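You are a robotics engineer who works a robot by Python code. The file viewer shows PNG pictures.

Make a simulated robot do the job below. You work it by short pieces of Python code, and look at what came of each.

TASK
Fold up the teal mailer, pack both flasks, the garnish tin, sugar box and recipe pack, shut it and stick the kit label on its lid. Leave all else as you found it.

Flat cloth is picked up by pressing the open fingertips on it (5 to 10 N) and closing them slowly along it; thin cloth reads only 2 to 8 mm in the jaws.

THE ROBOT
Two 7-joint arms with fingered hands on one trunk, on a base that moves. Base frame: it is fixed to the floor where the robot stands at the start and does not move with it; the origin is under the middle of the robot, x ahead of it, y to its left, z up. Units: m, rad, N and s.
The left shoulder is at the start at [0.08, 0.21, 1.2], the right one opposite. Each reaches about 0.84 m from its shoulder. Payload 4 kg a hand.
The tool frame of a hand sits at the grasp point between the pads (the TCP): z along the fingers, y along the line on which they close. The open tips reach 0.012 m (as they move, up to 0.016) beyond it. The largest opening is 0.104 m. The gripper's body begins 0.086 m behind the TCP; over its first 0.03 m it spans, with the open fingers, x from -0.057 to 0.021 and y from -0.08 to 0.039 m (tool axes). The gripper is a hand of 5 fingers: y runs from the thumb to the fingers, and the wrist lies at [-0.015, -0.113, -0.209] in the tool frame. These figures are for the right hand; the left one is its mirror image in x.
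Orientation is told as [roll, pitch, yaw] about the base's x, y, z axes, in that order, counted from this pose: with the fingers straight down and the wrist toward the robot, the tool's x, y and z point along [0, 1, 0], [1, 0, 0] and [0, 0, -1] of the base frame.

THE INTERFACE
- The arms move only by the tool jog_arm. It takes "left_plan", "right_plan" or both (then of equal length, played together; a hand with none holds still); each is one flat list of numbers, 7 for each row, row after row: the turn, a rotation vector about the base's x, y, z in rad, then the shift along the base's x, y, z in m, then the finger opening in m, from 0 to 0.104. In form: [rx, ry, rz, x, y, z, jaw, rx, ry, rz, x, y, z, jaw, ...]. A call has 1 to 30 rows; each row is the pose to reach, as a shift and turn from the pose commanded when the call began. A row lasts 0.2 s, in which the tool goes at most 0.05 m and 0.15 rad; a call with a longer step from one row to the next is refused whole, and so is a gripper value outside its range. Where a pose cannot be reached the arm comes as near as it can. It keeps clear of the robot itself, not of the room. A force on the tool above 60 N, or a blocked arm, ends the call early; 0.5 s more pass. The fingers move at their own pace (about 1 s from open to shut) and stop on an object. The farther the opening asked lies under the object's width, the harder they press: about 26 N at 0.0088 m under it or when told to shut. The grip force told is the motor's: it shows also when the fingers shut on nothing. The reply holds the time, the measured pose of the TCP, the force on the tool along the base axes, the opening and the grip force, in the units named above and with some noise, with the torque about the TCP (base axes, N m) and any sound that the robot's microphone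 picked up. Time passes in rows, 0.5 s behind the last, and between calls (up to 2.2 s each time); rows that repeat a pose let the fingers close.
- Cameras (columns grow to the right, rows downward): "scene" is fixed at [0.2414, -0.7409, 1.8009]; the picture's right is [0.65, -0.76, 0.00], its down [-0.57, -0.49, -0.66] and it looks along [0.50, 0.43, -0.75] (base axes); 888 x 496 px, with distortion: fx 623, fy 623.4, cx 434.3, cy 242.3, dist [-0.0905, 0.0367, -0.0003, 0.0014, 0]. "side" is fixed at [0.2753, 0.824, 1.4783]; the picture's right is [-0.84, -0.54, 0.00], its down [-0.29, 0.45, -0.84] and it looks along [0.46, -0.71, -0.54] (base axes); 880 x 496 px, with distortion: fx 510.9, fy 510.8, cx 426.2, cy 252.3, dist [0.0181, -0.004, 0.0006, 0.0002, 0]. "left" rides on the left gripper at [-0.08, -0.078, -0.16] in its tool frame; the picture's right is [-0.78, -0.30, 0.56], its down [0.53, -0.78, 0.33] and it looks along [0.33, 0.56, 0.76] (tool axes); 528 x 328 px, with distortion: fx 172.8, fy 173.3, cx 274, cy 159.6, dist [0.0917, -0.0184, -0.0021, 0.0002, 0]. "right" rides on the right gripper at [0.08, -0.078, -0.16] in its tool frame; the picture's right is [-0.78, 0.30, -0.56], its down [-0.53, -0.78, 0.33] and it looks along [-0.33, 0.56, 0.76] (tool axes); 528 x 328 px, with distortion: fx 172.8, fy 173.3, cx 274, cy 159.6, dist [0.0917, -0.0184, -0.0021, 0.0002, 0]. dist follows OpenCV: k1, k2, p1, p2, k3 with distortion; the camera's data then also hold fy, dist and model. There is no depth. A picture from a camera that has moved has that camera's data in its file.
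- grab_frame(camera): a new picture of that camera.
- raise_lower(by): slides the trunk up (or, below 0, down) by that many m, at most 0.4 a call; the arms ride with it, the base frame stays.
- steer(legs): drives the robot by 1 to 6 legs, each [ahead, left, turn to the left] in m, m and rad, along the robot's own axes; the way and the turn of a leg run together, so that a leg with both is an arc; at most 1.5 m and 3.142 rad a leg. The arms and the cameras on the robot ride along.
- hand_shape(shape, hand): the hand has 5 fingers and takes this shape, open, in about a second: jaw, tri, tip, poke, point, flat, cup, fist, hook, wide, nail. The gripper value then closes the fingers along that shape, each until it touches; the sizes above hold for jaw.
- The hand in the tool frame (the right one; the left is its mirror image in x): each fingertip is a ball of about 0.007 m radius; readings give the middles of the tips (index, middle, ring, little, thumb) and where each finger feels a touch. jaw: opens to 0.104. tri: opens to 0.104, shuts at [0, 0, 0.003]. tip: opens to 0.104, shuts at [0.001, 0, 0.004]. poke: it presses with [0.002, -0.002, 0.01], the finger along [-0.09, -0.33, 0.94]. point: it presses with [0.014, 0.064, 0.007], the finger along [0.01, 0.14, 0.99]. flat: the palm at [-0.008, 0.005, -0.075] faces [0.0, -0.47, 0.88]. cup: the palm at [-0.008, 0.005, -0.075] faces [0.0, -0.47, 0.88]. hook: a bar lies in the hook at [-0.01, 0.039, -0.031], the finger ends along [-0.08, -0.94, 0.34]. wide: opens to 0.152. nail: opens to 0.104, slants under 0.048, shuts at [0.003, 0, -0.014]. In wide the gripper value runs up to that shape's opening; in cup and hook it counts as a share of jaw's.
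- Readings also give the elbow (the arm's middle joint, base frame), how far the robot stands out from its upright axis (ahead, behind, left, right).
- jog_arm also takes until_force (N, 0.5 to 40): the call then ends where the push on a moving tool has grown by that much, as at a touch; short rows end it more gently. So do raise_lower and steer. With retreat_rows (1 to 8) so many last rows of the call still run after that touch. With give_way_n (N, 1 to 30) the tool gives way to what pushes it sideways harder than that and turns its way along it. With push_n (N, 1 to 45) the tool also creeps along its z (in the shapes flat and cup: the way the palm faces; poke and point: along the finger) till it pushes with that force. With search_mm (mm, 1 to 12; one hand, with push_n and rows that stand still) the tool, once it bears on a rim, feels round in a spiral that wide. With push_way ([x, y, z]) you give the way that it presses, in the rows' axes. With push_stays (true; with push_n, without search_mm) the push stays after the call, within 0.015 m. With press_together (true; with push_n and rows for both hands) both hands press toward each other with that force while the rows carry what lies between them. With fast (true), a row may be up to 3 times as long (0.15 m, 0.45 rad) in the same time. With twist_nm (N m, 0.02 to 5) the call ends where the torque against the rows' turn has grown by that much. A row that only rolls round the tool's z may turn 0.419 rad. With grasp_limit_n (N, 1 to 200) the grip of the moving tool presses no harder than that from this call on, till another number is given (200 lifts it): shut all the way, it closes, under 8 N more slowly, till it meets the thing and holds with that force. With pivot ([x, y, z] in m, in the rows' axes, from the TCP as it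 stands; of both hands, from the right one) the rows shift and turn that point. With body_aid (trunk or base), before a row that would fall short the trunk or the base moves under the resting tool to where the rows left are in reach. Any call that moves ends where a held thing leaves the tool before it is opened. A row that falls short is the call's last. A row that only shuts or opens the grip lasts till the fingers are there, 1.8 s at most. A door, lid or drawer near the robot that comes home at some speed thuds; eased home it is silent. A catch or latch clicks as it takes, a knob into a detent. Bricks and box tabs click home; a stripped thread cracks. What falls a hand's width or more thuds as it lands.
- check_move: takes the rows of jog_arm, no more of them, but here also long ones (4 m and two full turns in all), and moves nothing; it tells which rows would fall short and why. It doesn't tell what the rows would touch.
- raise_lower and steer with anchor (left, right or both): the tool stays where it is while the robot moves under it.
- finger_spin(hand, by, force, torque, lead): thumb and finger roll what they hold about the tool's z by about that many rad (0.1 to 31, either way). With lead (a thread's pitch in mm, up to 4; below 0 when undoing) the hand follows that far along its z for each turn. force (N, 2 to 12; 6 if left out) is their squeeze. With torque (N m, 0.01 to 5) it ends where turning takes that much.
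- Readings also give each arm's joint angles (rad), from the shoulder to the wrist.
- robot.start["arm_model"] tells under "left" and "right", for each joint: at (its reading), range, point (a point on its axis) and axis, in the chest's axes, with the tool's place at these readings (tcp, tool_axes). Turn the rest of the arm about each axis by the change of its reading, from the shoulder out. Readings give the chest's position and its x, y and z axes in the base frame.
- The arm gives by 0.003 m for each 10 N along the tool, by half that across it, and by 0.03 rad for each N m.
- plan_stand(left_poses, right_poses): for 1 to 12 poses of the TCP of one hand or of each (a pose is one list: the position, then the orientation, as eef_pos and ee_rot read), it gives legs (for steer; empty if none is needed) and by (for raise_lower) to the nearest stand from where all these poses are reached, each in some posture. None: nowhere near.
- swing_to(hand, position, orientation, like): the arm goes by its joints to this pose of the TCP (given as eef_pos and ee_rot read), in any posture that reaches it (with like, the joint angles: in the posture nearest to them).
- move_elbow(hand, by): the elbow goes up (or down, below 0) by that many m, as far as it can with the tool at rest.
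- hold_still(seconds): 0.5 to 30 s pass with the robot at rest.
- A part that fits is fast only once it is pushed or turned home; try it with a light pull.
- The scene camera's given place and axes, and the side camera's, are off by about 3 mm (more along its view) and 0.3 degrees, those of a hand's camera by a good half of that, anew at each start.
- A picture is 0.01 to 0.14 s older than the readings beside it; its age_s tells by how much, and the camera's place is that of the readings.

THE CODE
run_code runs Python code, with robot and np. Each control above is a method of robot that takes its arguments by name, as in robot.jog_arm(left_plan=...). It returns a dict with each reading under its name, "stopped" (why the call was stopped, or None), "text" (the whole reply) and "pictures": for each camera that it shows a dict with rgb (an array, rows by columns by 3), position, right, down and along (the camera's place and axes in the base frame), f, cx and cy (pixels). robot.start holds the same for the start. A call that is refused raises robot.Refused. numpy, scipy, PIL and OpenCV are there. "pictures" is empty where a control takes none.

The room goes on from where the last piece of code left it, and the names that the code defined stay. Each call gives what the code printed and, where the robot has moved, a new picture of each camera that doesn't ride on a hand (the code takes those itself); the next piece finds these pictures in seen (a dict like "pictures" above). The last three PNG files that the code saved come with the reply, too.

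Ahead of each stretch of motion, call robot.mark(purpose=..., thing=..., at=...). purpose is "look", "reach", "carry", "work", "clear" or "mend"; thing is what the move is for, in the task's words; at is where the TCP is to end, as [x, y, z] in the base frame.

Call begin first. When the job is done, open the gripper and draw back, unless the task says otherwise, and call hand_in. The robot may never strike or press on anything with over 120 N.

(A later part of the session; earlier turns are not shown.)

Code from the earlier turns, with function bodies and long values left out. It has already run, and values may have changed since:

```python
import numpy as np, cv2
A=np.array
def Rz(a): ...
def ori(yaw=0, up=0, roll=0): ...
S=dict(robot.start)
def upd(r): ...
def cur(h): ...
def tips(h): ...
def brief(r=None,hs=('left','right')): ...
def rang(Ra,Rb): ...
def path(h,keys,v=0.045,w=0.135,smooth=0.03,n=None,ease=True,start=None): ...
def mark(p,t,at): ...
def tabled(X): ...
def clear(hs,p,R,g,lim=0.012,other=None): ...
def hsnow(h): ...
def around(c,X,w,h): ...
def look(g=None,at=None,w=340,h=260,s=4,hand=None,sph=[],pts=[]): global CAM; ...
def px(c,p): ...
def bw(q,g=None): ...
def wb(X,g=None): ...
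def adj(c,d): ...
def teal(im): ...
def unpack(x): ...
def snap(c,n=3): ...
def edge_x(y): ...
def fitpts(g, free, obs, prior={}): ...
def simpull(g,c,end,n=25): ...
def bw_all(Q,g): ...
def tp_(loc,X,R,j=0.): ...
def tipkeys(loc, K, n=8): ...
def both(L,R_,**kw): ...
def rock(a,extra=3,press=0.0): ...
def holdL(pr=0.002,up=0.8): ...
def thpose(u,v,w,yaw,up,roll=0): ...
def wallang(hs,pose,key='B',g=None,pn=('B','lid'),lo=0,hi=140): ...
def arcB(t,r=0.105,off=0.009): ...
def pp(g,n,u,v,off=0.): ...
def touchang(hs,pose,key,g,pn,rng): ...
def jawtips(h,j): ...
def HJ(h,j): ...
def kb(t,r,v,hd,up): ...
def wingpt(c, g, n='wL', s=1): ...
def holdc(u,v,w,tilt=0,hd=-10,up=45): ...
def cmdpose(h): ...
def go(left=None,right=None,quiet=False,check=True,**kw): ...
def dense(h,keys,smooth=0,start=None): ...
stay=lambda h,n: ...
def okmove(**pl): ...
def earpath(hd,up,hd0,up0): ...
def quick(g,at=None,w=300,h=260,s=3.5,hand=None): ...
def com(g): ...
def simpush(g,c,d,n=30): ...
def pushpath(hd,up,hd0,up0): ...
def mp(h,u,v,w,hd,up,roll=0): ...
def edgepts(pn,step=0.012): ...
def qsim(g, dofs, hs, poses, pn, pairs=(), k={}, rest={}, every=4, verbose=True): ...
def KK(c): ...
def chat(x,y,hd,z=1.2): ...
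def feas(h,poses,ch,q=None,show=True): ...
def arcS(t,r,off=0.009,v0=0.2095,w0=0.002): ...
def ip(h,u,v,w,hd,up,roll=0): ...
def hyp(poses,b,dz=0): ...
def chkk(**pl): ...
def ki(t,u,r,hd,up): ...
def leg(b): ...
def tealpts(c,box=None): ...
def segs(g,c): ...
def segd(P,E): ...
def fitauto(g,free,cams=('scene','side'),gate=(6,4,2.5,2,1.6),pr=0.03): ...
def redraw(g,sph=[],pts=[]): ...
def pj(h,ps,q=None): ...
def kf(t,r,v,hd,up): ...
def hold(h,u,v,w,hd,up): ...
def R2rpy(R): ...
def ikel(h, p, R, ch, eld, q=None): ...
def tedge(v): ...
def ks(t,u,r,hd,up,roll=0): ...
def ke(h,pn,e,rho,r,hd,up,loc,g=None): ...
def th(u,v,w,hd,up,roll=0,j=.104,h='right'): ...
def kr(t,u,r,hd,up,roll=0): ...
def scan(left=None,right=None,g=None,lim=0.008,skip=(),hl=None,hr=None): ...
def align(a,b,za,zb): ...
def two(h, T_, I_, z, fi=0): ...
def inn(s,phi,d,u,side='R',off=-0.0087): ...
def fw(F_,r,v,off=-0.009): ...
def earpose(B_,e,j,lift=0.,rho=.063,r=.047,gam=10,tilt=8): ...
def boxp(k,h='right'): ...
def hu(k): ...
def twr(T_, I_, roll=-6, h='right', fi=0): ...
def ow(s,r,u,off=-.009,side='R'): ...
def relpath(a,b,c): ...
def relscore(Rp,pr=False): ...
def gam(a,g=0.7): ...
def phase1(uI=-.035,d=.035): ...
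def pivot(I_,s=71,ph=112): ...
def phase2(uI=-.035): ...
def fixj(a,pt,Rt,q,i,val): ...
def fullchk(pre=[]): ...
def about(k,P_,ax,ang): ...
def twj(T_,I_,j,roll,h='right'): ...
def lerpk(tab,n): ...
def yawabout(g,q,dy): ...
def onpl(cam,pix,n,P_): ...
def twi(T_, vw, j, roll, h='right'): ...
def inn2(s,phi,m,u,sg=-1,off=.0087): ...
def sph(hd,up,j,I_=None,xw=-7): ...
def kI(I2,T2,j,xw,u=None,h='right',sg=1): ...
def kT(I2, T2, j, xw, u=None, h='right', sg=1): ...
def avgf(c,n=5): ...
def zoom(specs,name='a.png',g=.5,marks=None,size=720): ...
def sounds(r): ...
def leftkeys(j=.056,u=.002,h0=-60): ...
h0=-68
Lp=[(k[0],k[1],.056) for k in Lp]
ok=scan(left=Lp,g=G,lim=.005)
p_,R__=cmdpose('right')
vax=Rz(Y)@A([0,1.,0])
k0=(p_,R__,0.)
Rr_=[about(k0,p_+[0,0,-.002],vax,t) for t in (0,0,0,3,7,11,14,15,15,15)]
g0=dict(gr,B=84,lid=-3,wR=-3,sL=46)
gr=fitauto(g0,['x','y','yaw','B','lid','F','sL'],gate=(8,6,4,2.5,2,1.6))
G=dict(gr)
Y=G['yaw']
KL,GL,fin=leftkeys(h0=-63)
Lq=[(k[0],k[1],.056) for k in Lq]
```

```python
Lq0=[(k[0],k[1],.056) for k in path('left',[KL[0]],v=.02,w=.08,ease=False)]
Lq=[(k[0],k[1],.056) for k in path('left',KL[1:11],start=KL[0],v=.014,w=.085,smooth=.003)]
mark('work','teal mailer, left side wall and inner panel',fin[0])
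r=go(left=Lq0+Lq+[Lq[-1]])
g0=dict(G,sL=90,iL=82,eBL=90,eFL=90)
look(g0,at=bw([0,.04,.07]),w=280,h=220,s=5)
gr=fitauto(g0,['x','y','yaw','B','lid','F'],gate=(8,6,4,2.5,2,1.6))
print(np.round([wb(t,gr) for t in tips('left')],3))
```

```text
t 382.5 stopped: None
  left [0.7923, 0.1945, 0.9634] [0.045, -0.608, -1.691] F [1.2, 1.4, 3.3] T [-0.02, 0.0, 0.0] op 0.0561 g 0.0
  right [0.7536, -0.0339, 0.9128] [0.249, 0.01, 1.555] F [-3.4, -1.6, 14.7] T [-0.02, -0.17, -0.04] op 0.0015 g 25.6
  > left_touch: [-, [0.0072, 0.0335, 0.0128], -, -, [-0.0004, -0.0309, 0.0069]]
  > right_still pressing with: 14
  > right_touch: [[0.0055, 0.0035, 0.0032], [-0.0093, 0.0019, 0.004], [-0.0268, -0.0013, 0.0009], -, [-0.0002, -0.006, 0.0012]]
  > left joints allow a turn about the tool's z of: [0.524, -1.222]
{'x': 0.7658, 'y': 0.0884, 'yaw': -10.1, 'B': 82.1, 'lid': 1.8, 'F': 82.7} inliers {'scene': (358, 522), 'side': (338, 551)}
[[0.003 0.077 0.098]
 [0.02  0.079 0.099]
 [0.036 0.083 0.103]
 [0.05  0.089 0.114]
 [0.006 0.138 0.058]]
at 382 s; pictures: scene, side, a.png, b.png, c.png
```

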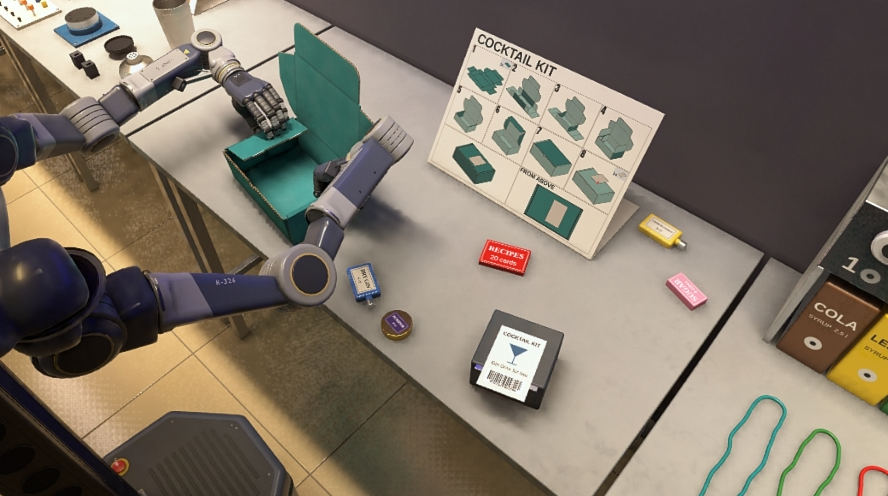

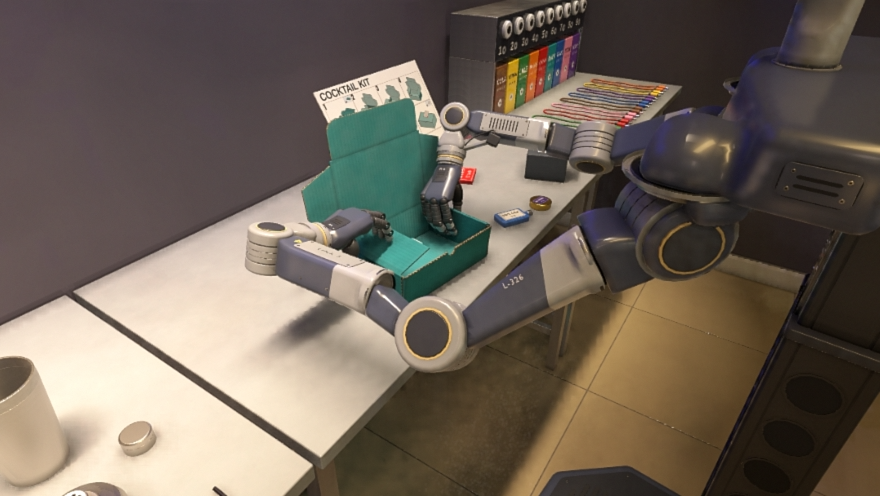

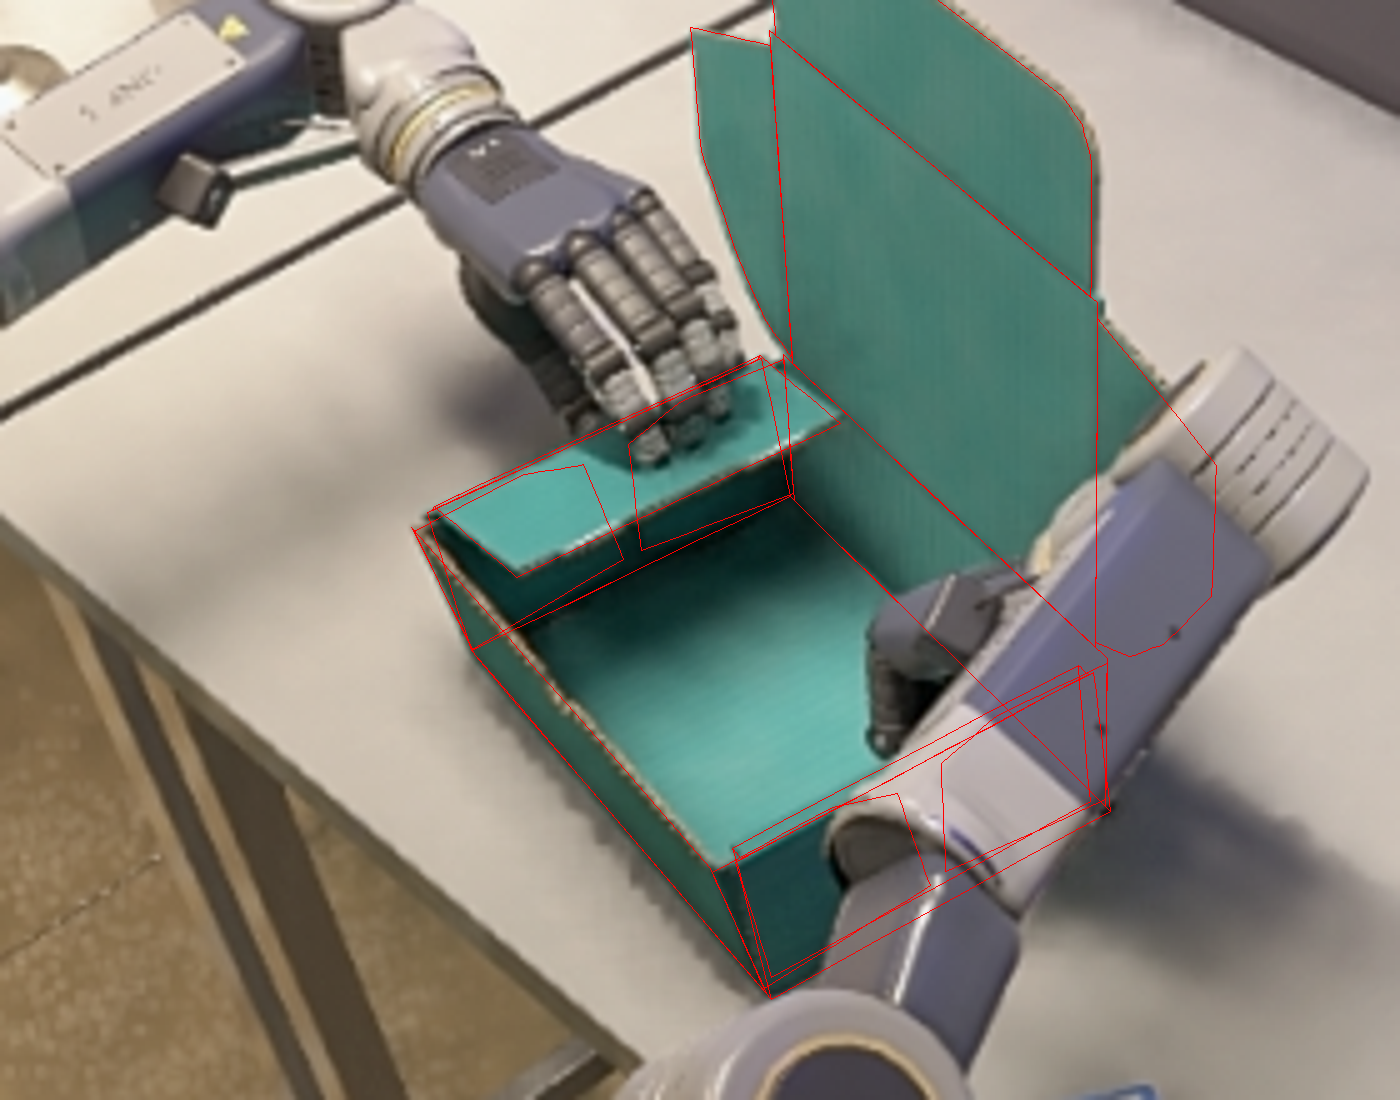

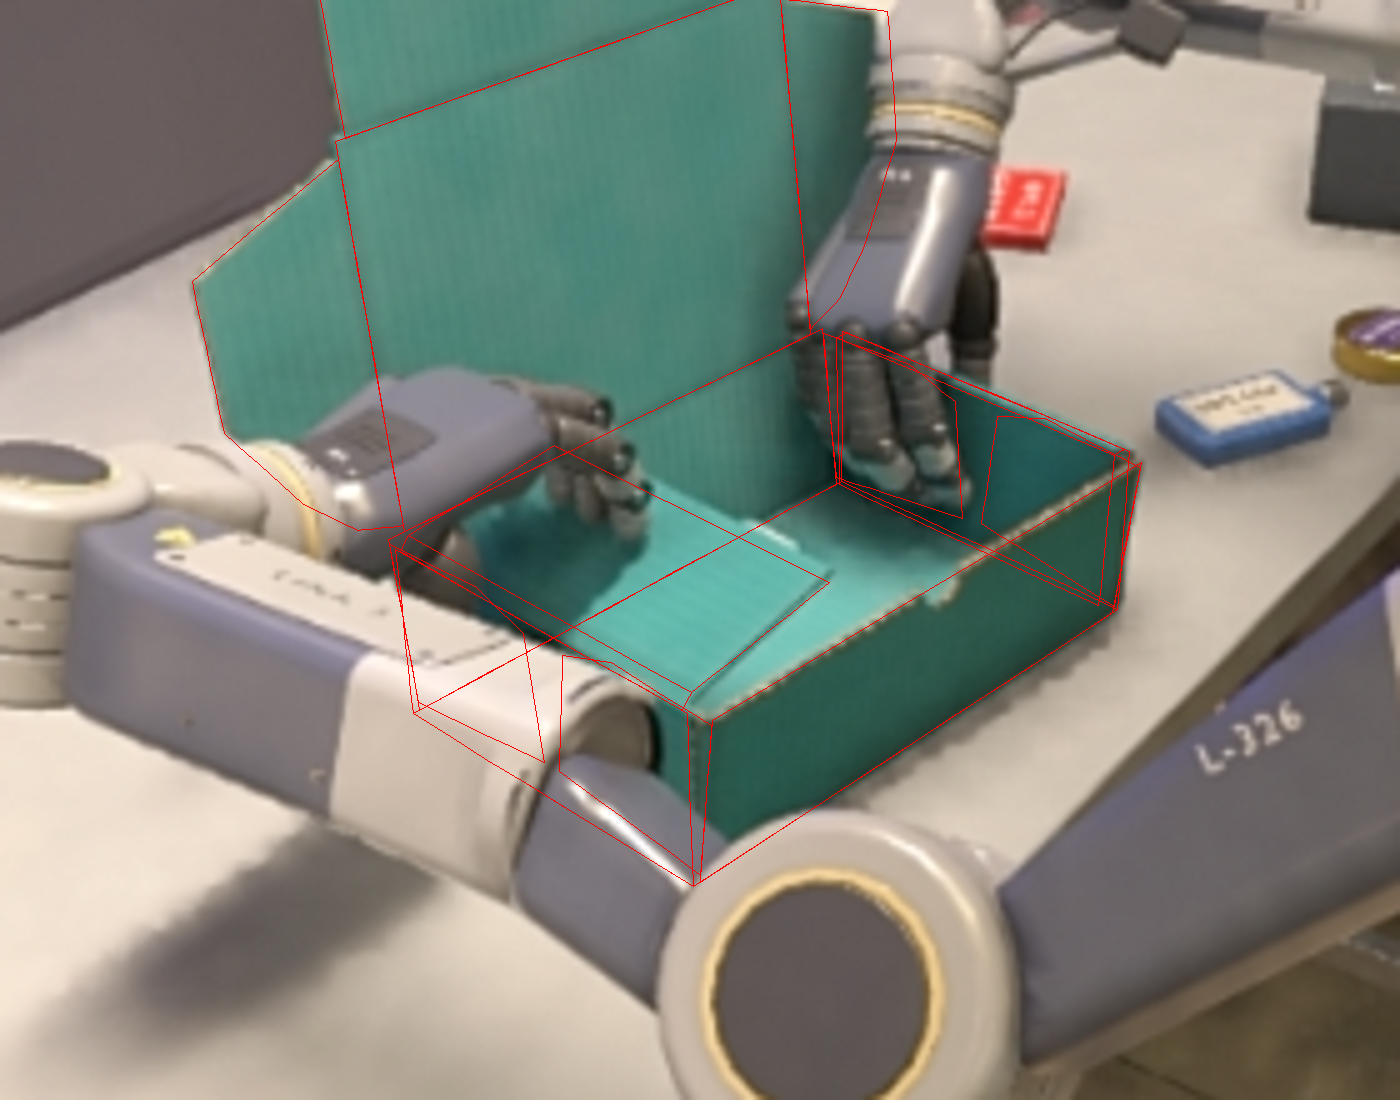

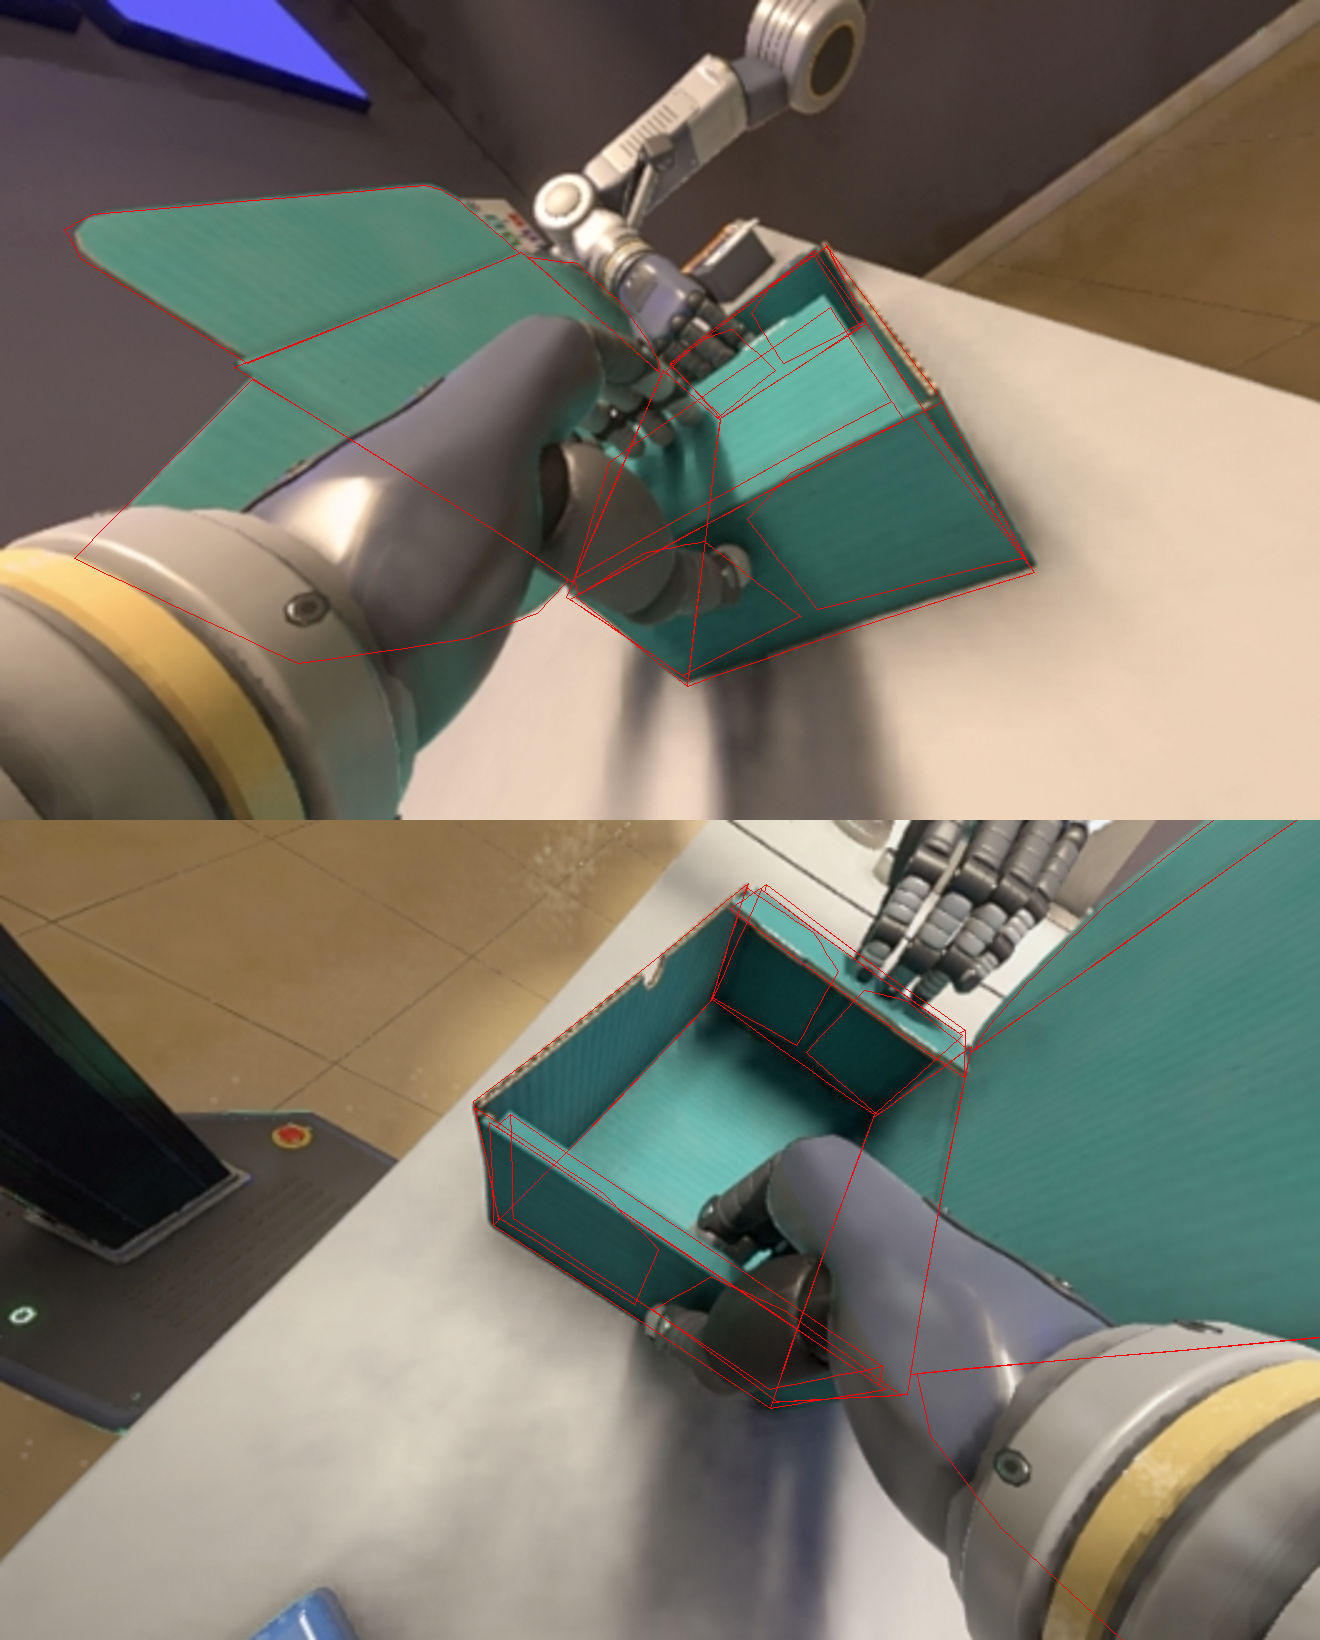

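```python
G.update(x=gr['x']+.0005,y=gr['y'],yaw=gr['yaw'],B=gr['B'],lid=gr['lid'],F=gr['F'],sL=90,eBL=90,eFL=90);Y=G['yaw']
KL,GL,fin=leftkeys(h0=-63)
Lq=[(k[0],k[1],.056) for k in path('left',KL[11:],v=.009,w=.07,smooth=.002,ease=False)]
mark('work','teal mailer, left inner panel',fin[0])
r=go(left=Lq,quiet=True);print(len(Lq),S['left_contact_force'],np.round([wb(t) for t in tips('left')],3).tolist())
if S['left_contact_force'][2]<11 and not r['stopped']:
    LB=[]
    for j in (.049,.042,.035,.028,.021,.014):
        t=jawtips('left',j);D=np.linalg.norm(t[0]-t[4]);T2=A([-.1365,.038])
        phs=np.arange(115,186,.25);m=np.interp(phs,[115,150,180],[.059,.055,.051]);P2=A([inn2(90,p_,m_,0)[1:] for p_,m_ in zip(phs,m)]);i=np.argmin(abs(np.linalg.norm(P2-T2,axis=1)-D))
        LB.append(kT(P2[i],T2,float(j),-2,.002,'left',-1))
    LB+=[fin]*2
    print([round(float(rang(x[1],y[1])),2) for x,y in zip([cmdpose('left')]+LB,LB)])
    r=go(left=LB+[fin]*6,grasp_limit_n=200);print(sounds(r))
    r=upd(robot.hold_still(seconds=1.));print(S['left_opening'],S['left_grasp_force'],S['left_touch'],sounds(r))
    G.update(iL=180)
    look(G,at=bw([0,.04,.07]),w=280,h=220,s=5)
```

```text
5 [2.0, 3.7, 5.9] [[0.002, 0.073, 0.065], [0.019, 0.074, 0.066], [0.034, 0.08, 0.068], [0.049, 0.084, 0.081], [0.004, 0.137, 0.041]]
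[0.08, 0.09, 0.08, 0.08, 0.07, 0.06, 0.09, 0.0]
t 385.8 stopped: stopped in row 7 (left hand): the held thing left the tool; the commanded pose is now the measured one
  left [0.7949, 0.204, 0.9191] [0.04, 0.046, -1.679] F [-0.5, -0.2, -0.1] T [-0.01, 0.01, -0.04] op 0.0293 g 8.5
  right [0.7541, -0.0338, 0.9128] [0.249, 0.008, 1.553] F [-3.1, 0.7, 14.9] T [-0.1, -0.18, -0.1] op 0.0014 g 25.8
  > left_touch: [[-0.0058, 0.0154, 0.0057], [0.0114, 0.0163, 0.0063], -, -, [-0.0018, -0.012, 0.0015]]
  > right_still pressing with: 14
  > right_touch: [[0.0065, 0.0041, 0.0044], [-0.0098, 0.0012, 0.004], [-0.0264, -0.0011, 0.0003], -, [-0.0005, -0.0069, 0.0032]]
  > left joints allow a turn about the tool's z of: [1.222, -1.047]
  > stopped in row 7 (left hand): the held thing left the tool; the commanded pose is now the measured one
[]
0.0207 17.2 [[-0.0059, 0.0107, 0.0048], [0.0105, 0.0125, 0.0053], None, None, [-0.0008, -0.0113, 0.0019]] []
at 388 s; pictures: scene, side, a.png, b.png, c.png
```

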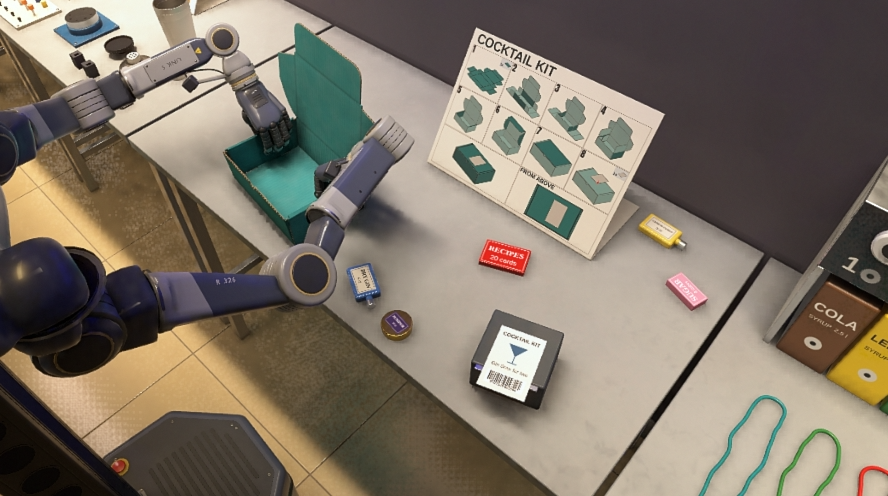

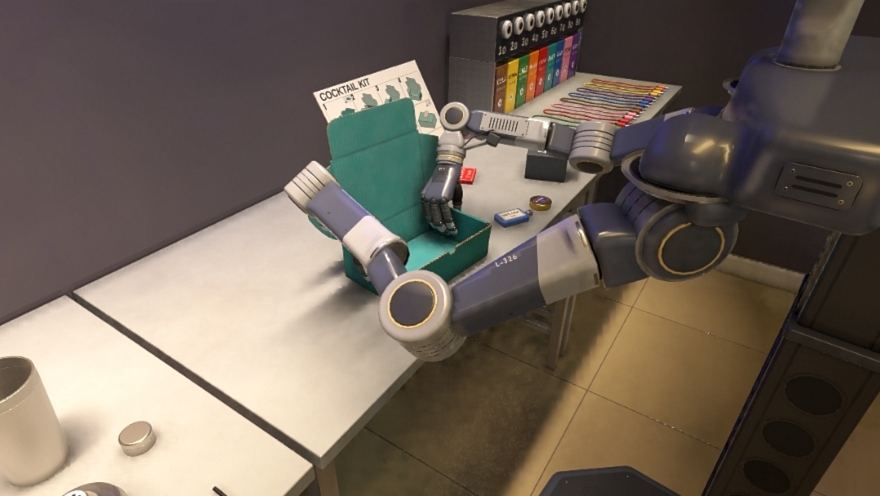

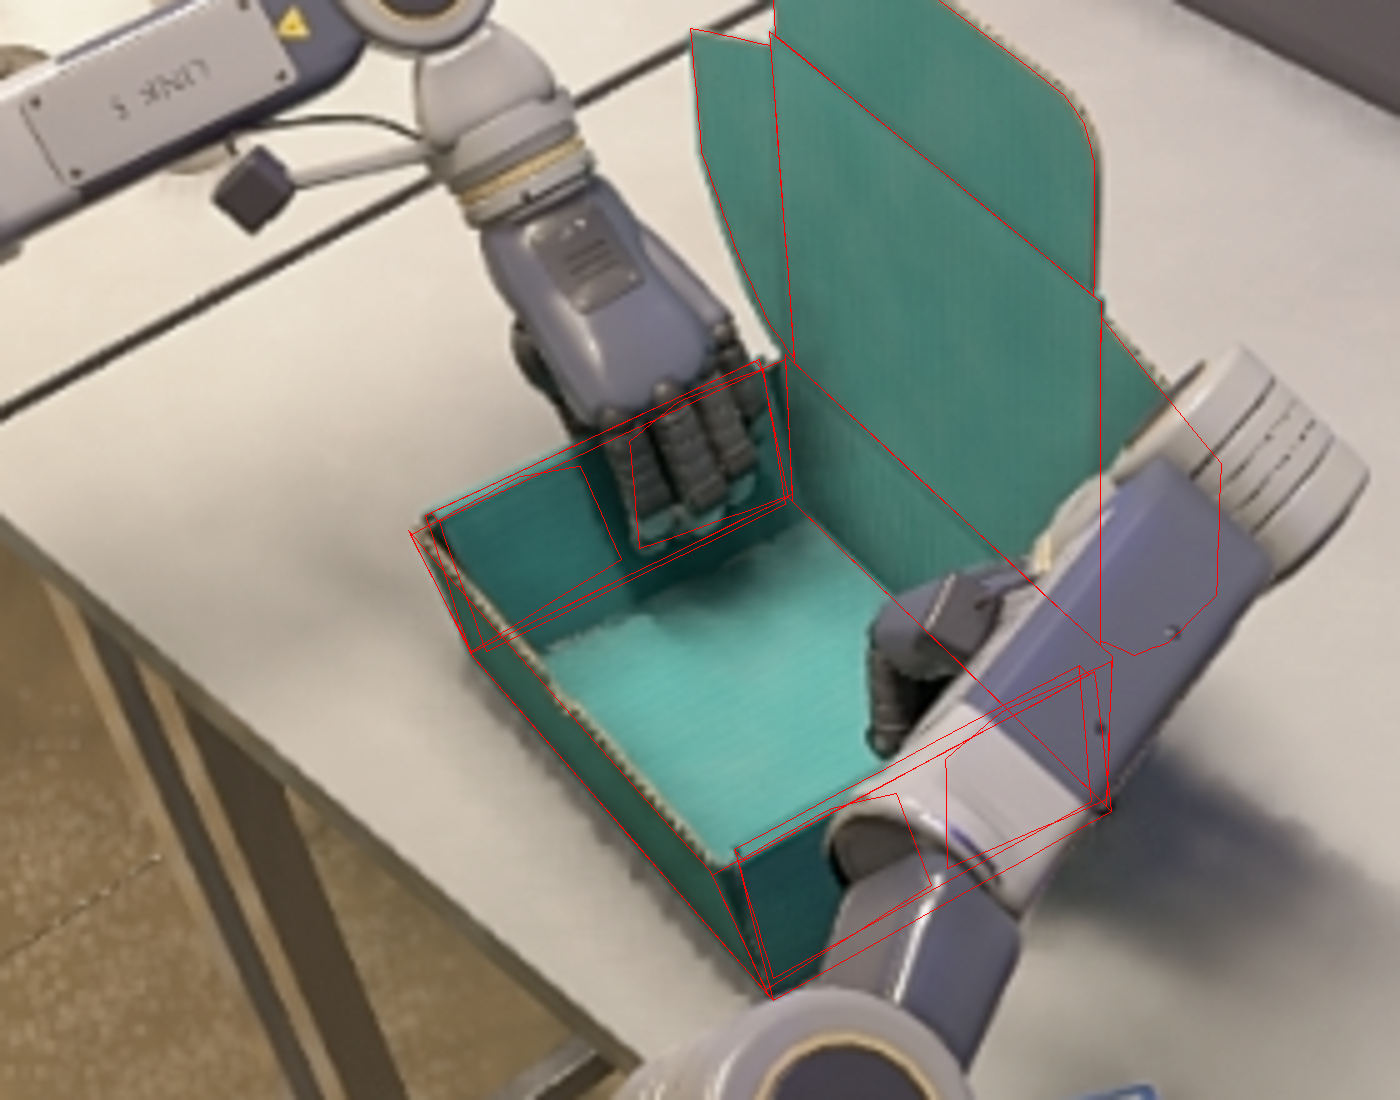

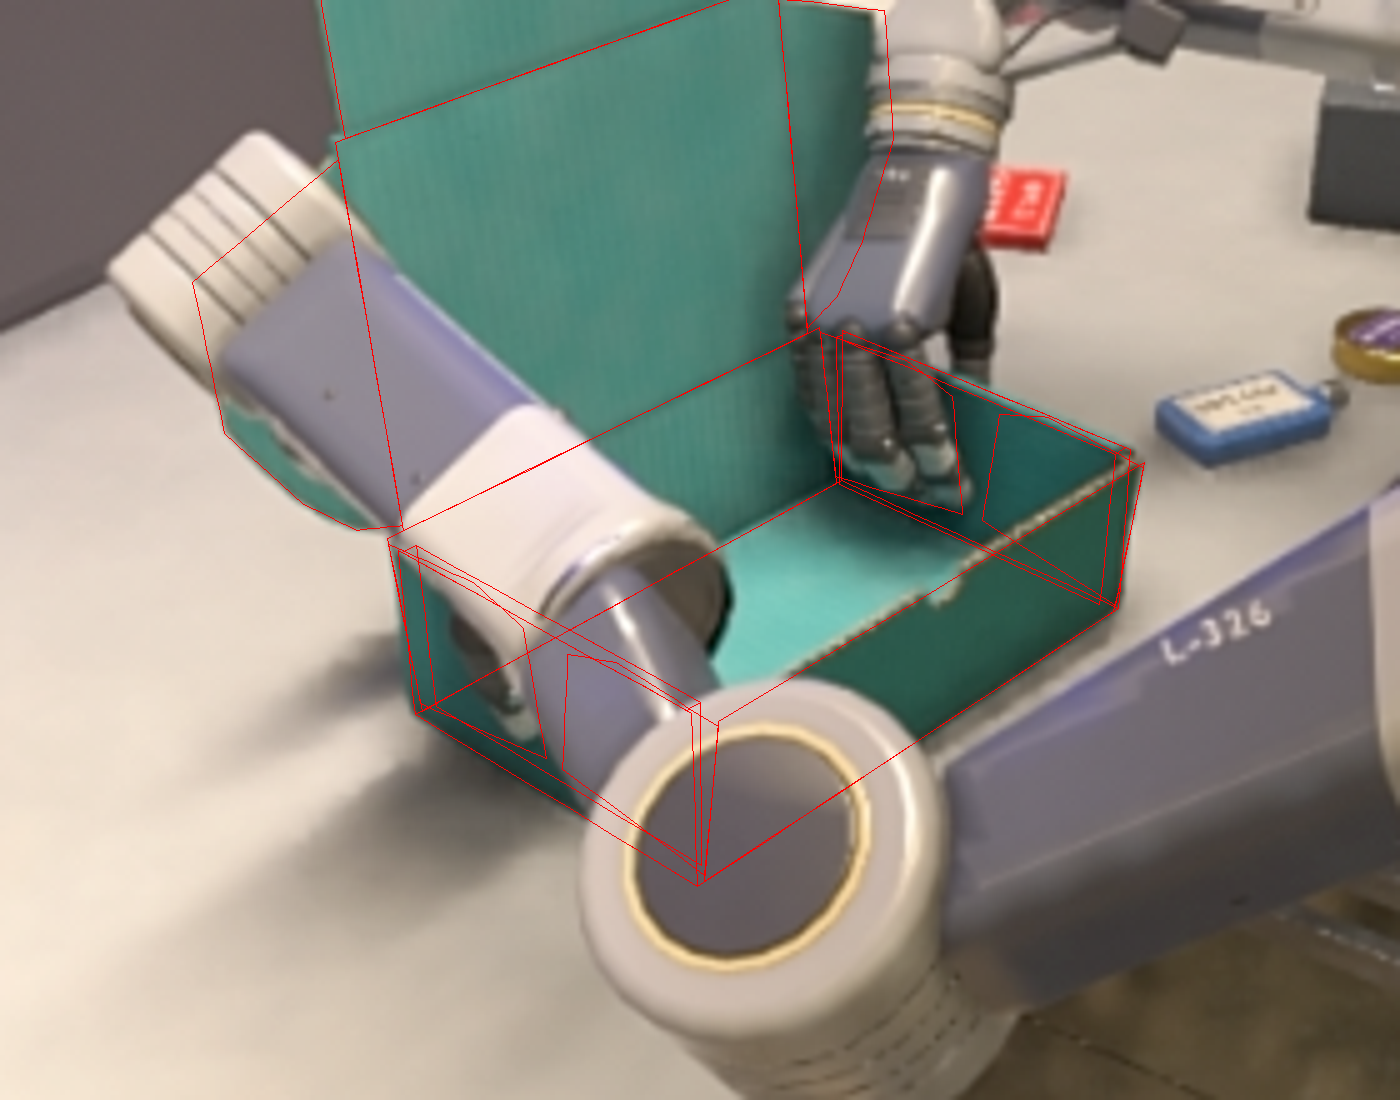

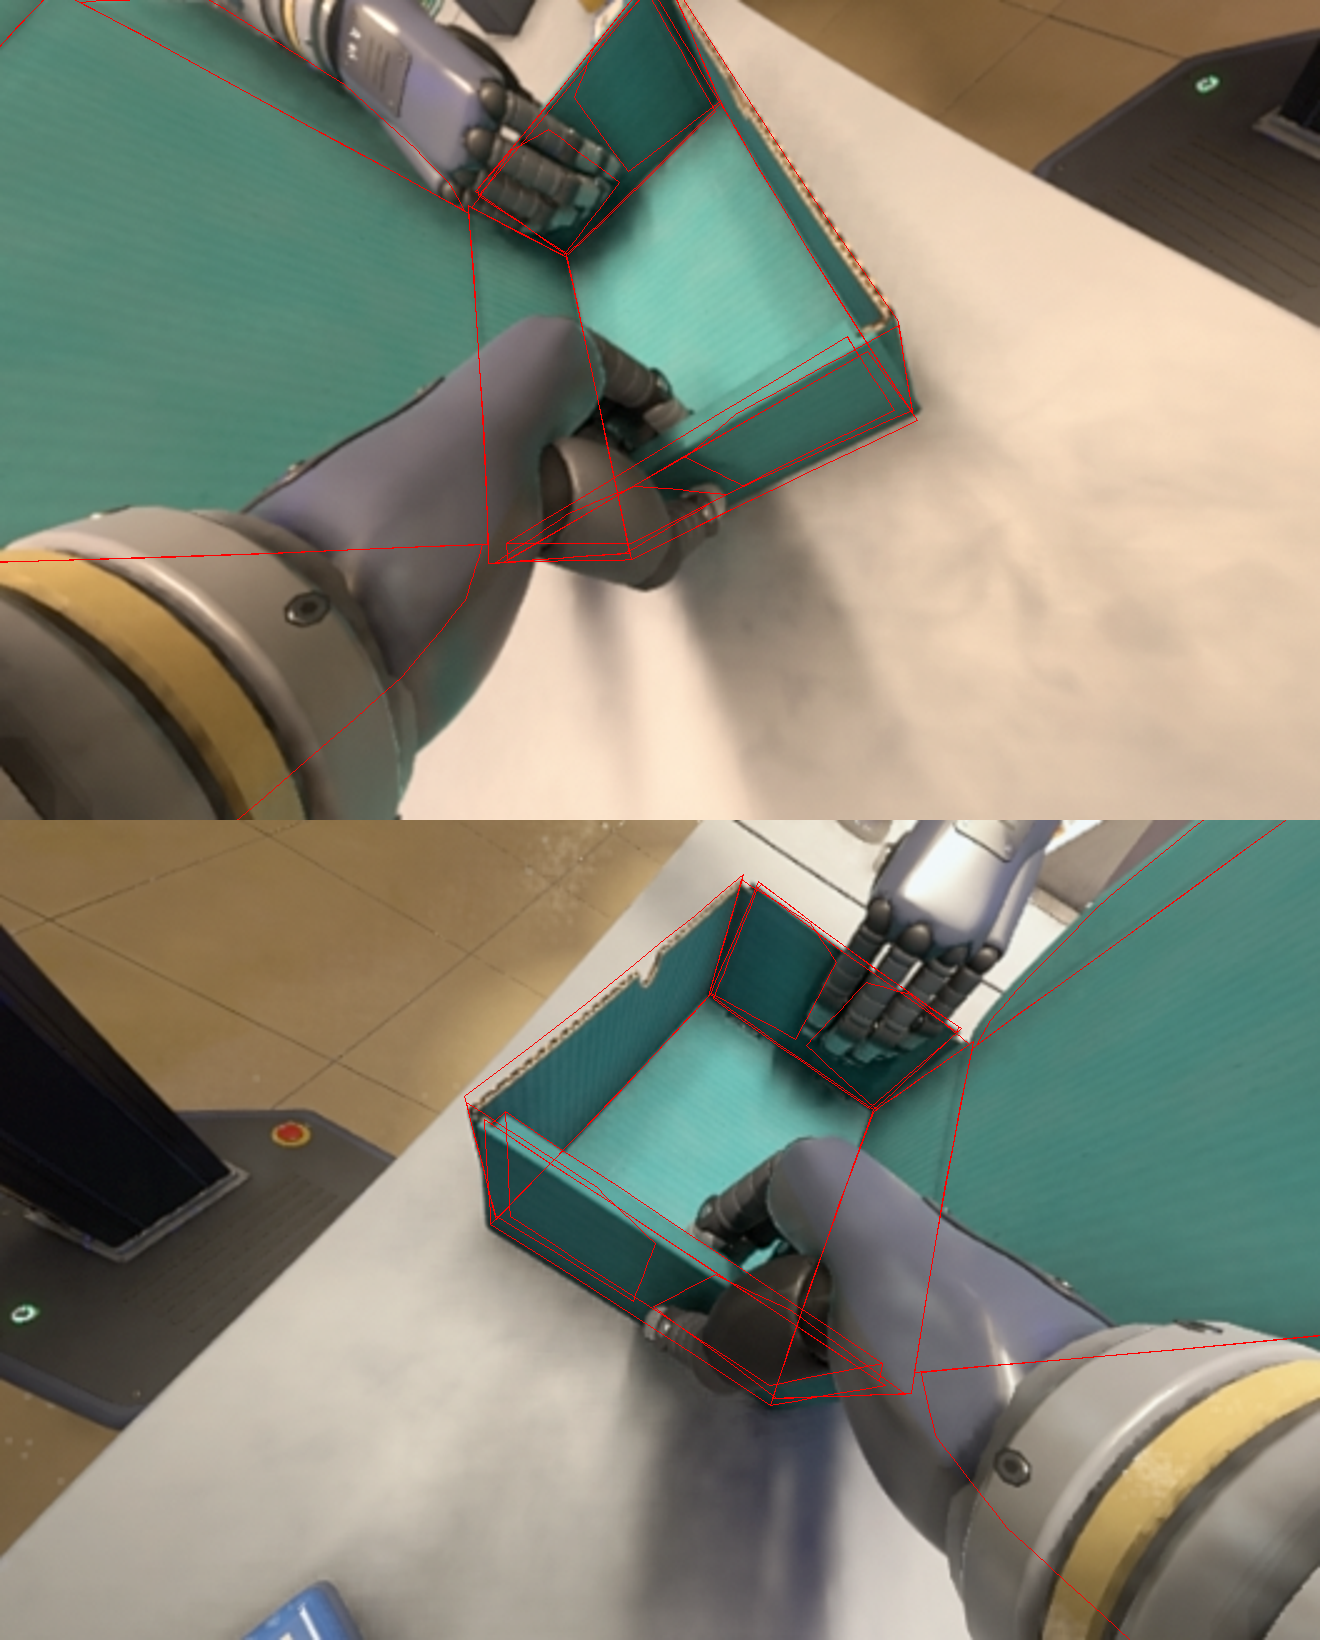

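```python
import inspect
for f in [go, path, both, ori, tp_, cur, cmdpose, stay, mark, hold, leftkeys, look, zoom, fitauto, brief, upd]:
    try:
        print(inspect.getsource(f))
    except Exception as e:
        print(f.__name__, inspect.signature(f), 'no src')
print(G, Y)
print(cur('left'), cur('right'))
```

```text
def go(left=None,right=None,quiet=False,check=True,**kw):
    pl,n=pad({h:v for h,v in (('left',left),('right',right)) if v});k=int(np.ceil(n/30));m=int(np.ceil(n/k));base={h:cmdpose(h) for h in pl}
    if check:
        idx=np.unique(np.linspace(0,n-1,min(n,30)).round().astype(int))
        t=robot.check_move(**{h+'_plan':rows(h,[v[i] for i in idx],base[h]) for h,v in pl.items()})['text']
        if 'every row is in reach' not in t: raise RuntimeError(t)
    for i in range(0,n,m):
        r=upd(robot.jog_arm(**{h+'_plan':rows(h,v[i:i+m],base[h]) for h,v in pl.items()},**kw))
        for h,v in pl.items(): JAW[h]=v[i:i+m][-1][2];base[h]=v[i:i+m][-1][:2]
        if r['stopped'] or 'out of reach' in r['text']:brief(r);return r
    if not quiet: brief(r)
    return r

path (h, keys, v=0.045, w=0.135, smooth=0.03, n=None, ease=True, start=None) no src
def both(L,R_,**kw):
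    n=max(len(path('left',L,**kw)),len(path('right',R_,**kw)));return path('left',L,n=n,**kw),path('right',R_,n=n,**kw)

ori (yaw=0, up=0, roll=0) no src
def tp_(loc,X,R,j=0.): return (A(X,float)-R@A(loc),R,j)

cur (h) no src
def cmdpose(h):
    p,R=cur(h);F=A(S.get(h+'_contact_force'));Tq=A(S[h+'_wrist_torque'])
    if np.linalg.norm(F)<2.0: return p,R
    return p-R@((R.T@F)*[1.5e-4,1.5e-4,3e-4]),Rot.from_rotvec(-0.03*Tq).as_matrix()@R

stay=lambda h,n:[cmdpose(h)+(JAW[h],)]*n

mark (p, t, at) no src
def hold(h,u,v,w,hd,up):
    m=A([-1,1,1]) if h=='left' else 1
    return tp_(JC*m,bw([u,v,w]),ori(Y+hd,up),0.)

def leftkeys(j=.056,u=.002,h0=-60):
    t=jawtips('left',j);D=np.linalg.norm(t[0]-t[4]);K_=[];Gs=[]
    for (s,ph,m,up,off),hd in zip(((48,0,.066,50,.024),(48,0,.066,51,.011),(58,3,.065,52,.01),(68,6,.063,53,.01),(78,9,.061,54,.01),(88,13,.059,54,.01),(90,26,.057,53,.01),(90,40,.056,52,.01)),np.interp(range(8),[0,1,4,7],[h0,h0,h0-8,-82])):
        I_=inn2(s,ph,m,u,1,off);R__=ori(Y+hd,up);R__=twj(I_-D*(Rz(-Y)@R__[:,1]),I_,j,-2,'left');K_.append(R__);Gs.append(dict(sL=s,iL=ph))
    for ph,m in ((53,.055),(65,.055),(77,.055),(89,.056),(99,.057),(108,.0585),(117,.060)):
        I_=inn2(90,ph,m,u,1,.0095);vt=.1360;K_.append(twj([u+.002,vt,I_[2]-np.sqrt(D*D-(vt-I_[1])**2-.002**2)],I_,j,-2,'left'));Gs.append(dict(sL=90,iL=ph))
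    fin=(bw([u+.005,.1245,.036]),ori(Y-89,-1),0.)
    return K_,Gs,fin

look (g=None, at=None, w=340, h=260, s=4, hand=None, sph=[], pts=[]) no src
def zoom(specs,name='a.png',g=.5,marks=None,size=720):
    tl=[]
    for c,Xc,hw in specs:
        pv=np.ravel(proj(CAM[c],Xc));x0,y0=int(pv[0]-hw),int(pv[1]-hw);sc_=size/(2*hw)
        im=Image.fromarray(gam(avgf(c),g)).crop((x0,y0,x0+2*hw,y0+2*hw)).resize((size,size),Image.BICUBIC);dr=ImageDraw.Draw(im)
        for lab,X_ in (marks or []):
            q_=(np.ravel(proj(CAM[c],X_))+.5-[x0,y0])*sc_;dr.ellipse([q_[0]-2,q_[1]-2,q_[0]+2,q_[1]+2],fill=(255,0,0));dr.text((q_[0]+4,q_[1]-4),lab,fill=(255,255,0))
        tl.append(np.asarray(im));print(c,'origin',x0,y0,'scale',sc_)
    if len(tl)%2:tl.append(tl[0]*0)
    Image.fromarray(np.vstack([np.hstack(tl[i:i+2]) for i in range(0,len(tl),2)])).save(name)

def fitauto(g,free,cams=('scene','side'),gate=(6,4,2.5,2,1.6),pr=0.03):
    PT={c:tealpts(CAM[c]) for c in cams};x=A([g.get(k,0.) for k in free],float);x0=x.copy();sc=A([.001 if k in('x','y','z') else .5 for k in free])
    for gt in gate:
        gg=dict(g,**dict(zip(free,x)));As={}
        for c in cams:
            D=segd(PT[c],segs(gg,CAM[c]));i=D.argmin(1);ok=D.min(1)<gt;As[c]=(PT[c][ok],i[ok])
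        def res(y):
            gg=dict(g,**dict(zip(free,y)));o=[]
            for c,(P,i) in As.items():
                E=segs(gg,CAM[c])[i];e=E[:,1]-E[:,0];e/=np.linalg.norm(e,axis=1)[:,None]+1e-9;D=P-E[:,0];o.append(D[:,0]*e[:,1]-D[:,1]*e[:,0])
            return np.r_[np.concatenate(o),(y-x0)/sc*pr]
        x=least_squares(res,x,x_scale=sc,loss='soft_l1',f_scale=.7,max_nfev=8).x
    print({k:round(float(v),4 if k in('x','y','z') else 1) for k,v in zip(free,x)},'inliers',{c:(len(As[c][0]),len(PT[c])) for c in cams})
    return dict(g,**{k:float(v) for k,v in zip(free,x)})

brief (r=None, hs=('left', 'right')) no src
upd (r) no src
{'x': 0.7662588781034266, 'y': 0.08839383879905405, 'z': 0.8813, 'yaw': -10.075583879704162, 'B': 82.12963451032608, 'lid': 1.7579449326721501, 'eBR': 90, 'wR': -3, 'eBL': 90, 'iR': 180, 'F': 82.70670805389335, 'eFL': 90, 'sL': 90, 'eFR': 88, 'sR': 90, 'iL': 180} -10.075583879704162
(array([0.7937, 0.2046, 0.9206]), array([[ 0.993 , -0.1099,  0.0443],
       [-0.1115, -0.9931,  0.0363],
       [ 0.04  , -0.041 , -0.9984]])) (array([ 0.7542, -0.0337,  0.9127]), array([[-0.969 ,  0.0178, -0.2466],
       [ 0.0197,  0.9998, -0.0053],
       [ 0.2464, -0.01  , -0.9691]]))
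at 388 s; pictures: none, as the robot has not moved
```

```python
KL,GL,fin=leftkeys()
print(fin, wb(cur('left')[0]), wb(fin[0]))
print({k:S[k] for k in S if k.startswith('left')})
for c in ('scene','side','left'): snap(c)
zoom([('scene',bw([0,.12,.06]),70),('side',bw([0,.12,.06]),70),('scene',bw([0,0,.06]),200),('side',bw([0,0,.06]),200)])
```

```text
(array([0.7949, 0.2097, 0.9173]), array([[ 0.9875, -0.1577,  0.0028],
       [-0.1577, -0.9873,  0.0172],
       [ 0.    , -0.0175, -0.9998]]), 0.0) [0.0067 0.1192 0.0393] [0.007  0.1245 0.036 ]
{'left_eef_pos': [0.7937, 0.2046, 0.9206], 'left_ee_rot': [0.04, 0.041, -1.681], 'left_contact_force': [-1.0, 3.3, 0.1], 'left_wrist_torque': [-0.03, -0.01, -0.01], 'left_opening': 0.0207, 'left_grasp_force': 17.2, 'left_shape': 'jaw', 'left_fingertips': [[-0.0061, 0.0145, 0.0043], [0.0115, 0.0168, 0.0041], [0.027, 0.02, -0.0008], [0.0414, 0.0139, -0.0124], [-0.0001, -0.0158, 0.0019]], 'left_joint angles': [0.674, 1.185, -1.105, 1.014, -1.569, 1.55, 1.808], 'left_elbow': [0.5348, 0.4137, 1.0786], "left joints allow a turn about the tool's z of": [1.222, -1.047], 'left_touch': [[-0.0059, 0.0107, 0.0048], [0.0105, 0.0125, 0.0053], None, None, [-0.0008, -0.0113, 0.0019]], 'left_still pressing with': 14, 'left_mean force': [-0.34, 2.34, 0.09]}
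scene origin 192 71 scale 5.142857142857143
side origin 303 195 scale 5.142857142857143
scene origin 90 -29 scale 1.8
side origin 217 40 scale 1.8
at 388 s; pictures: a.png
```

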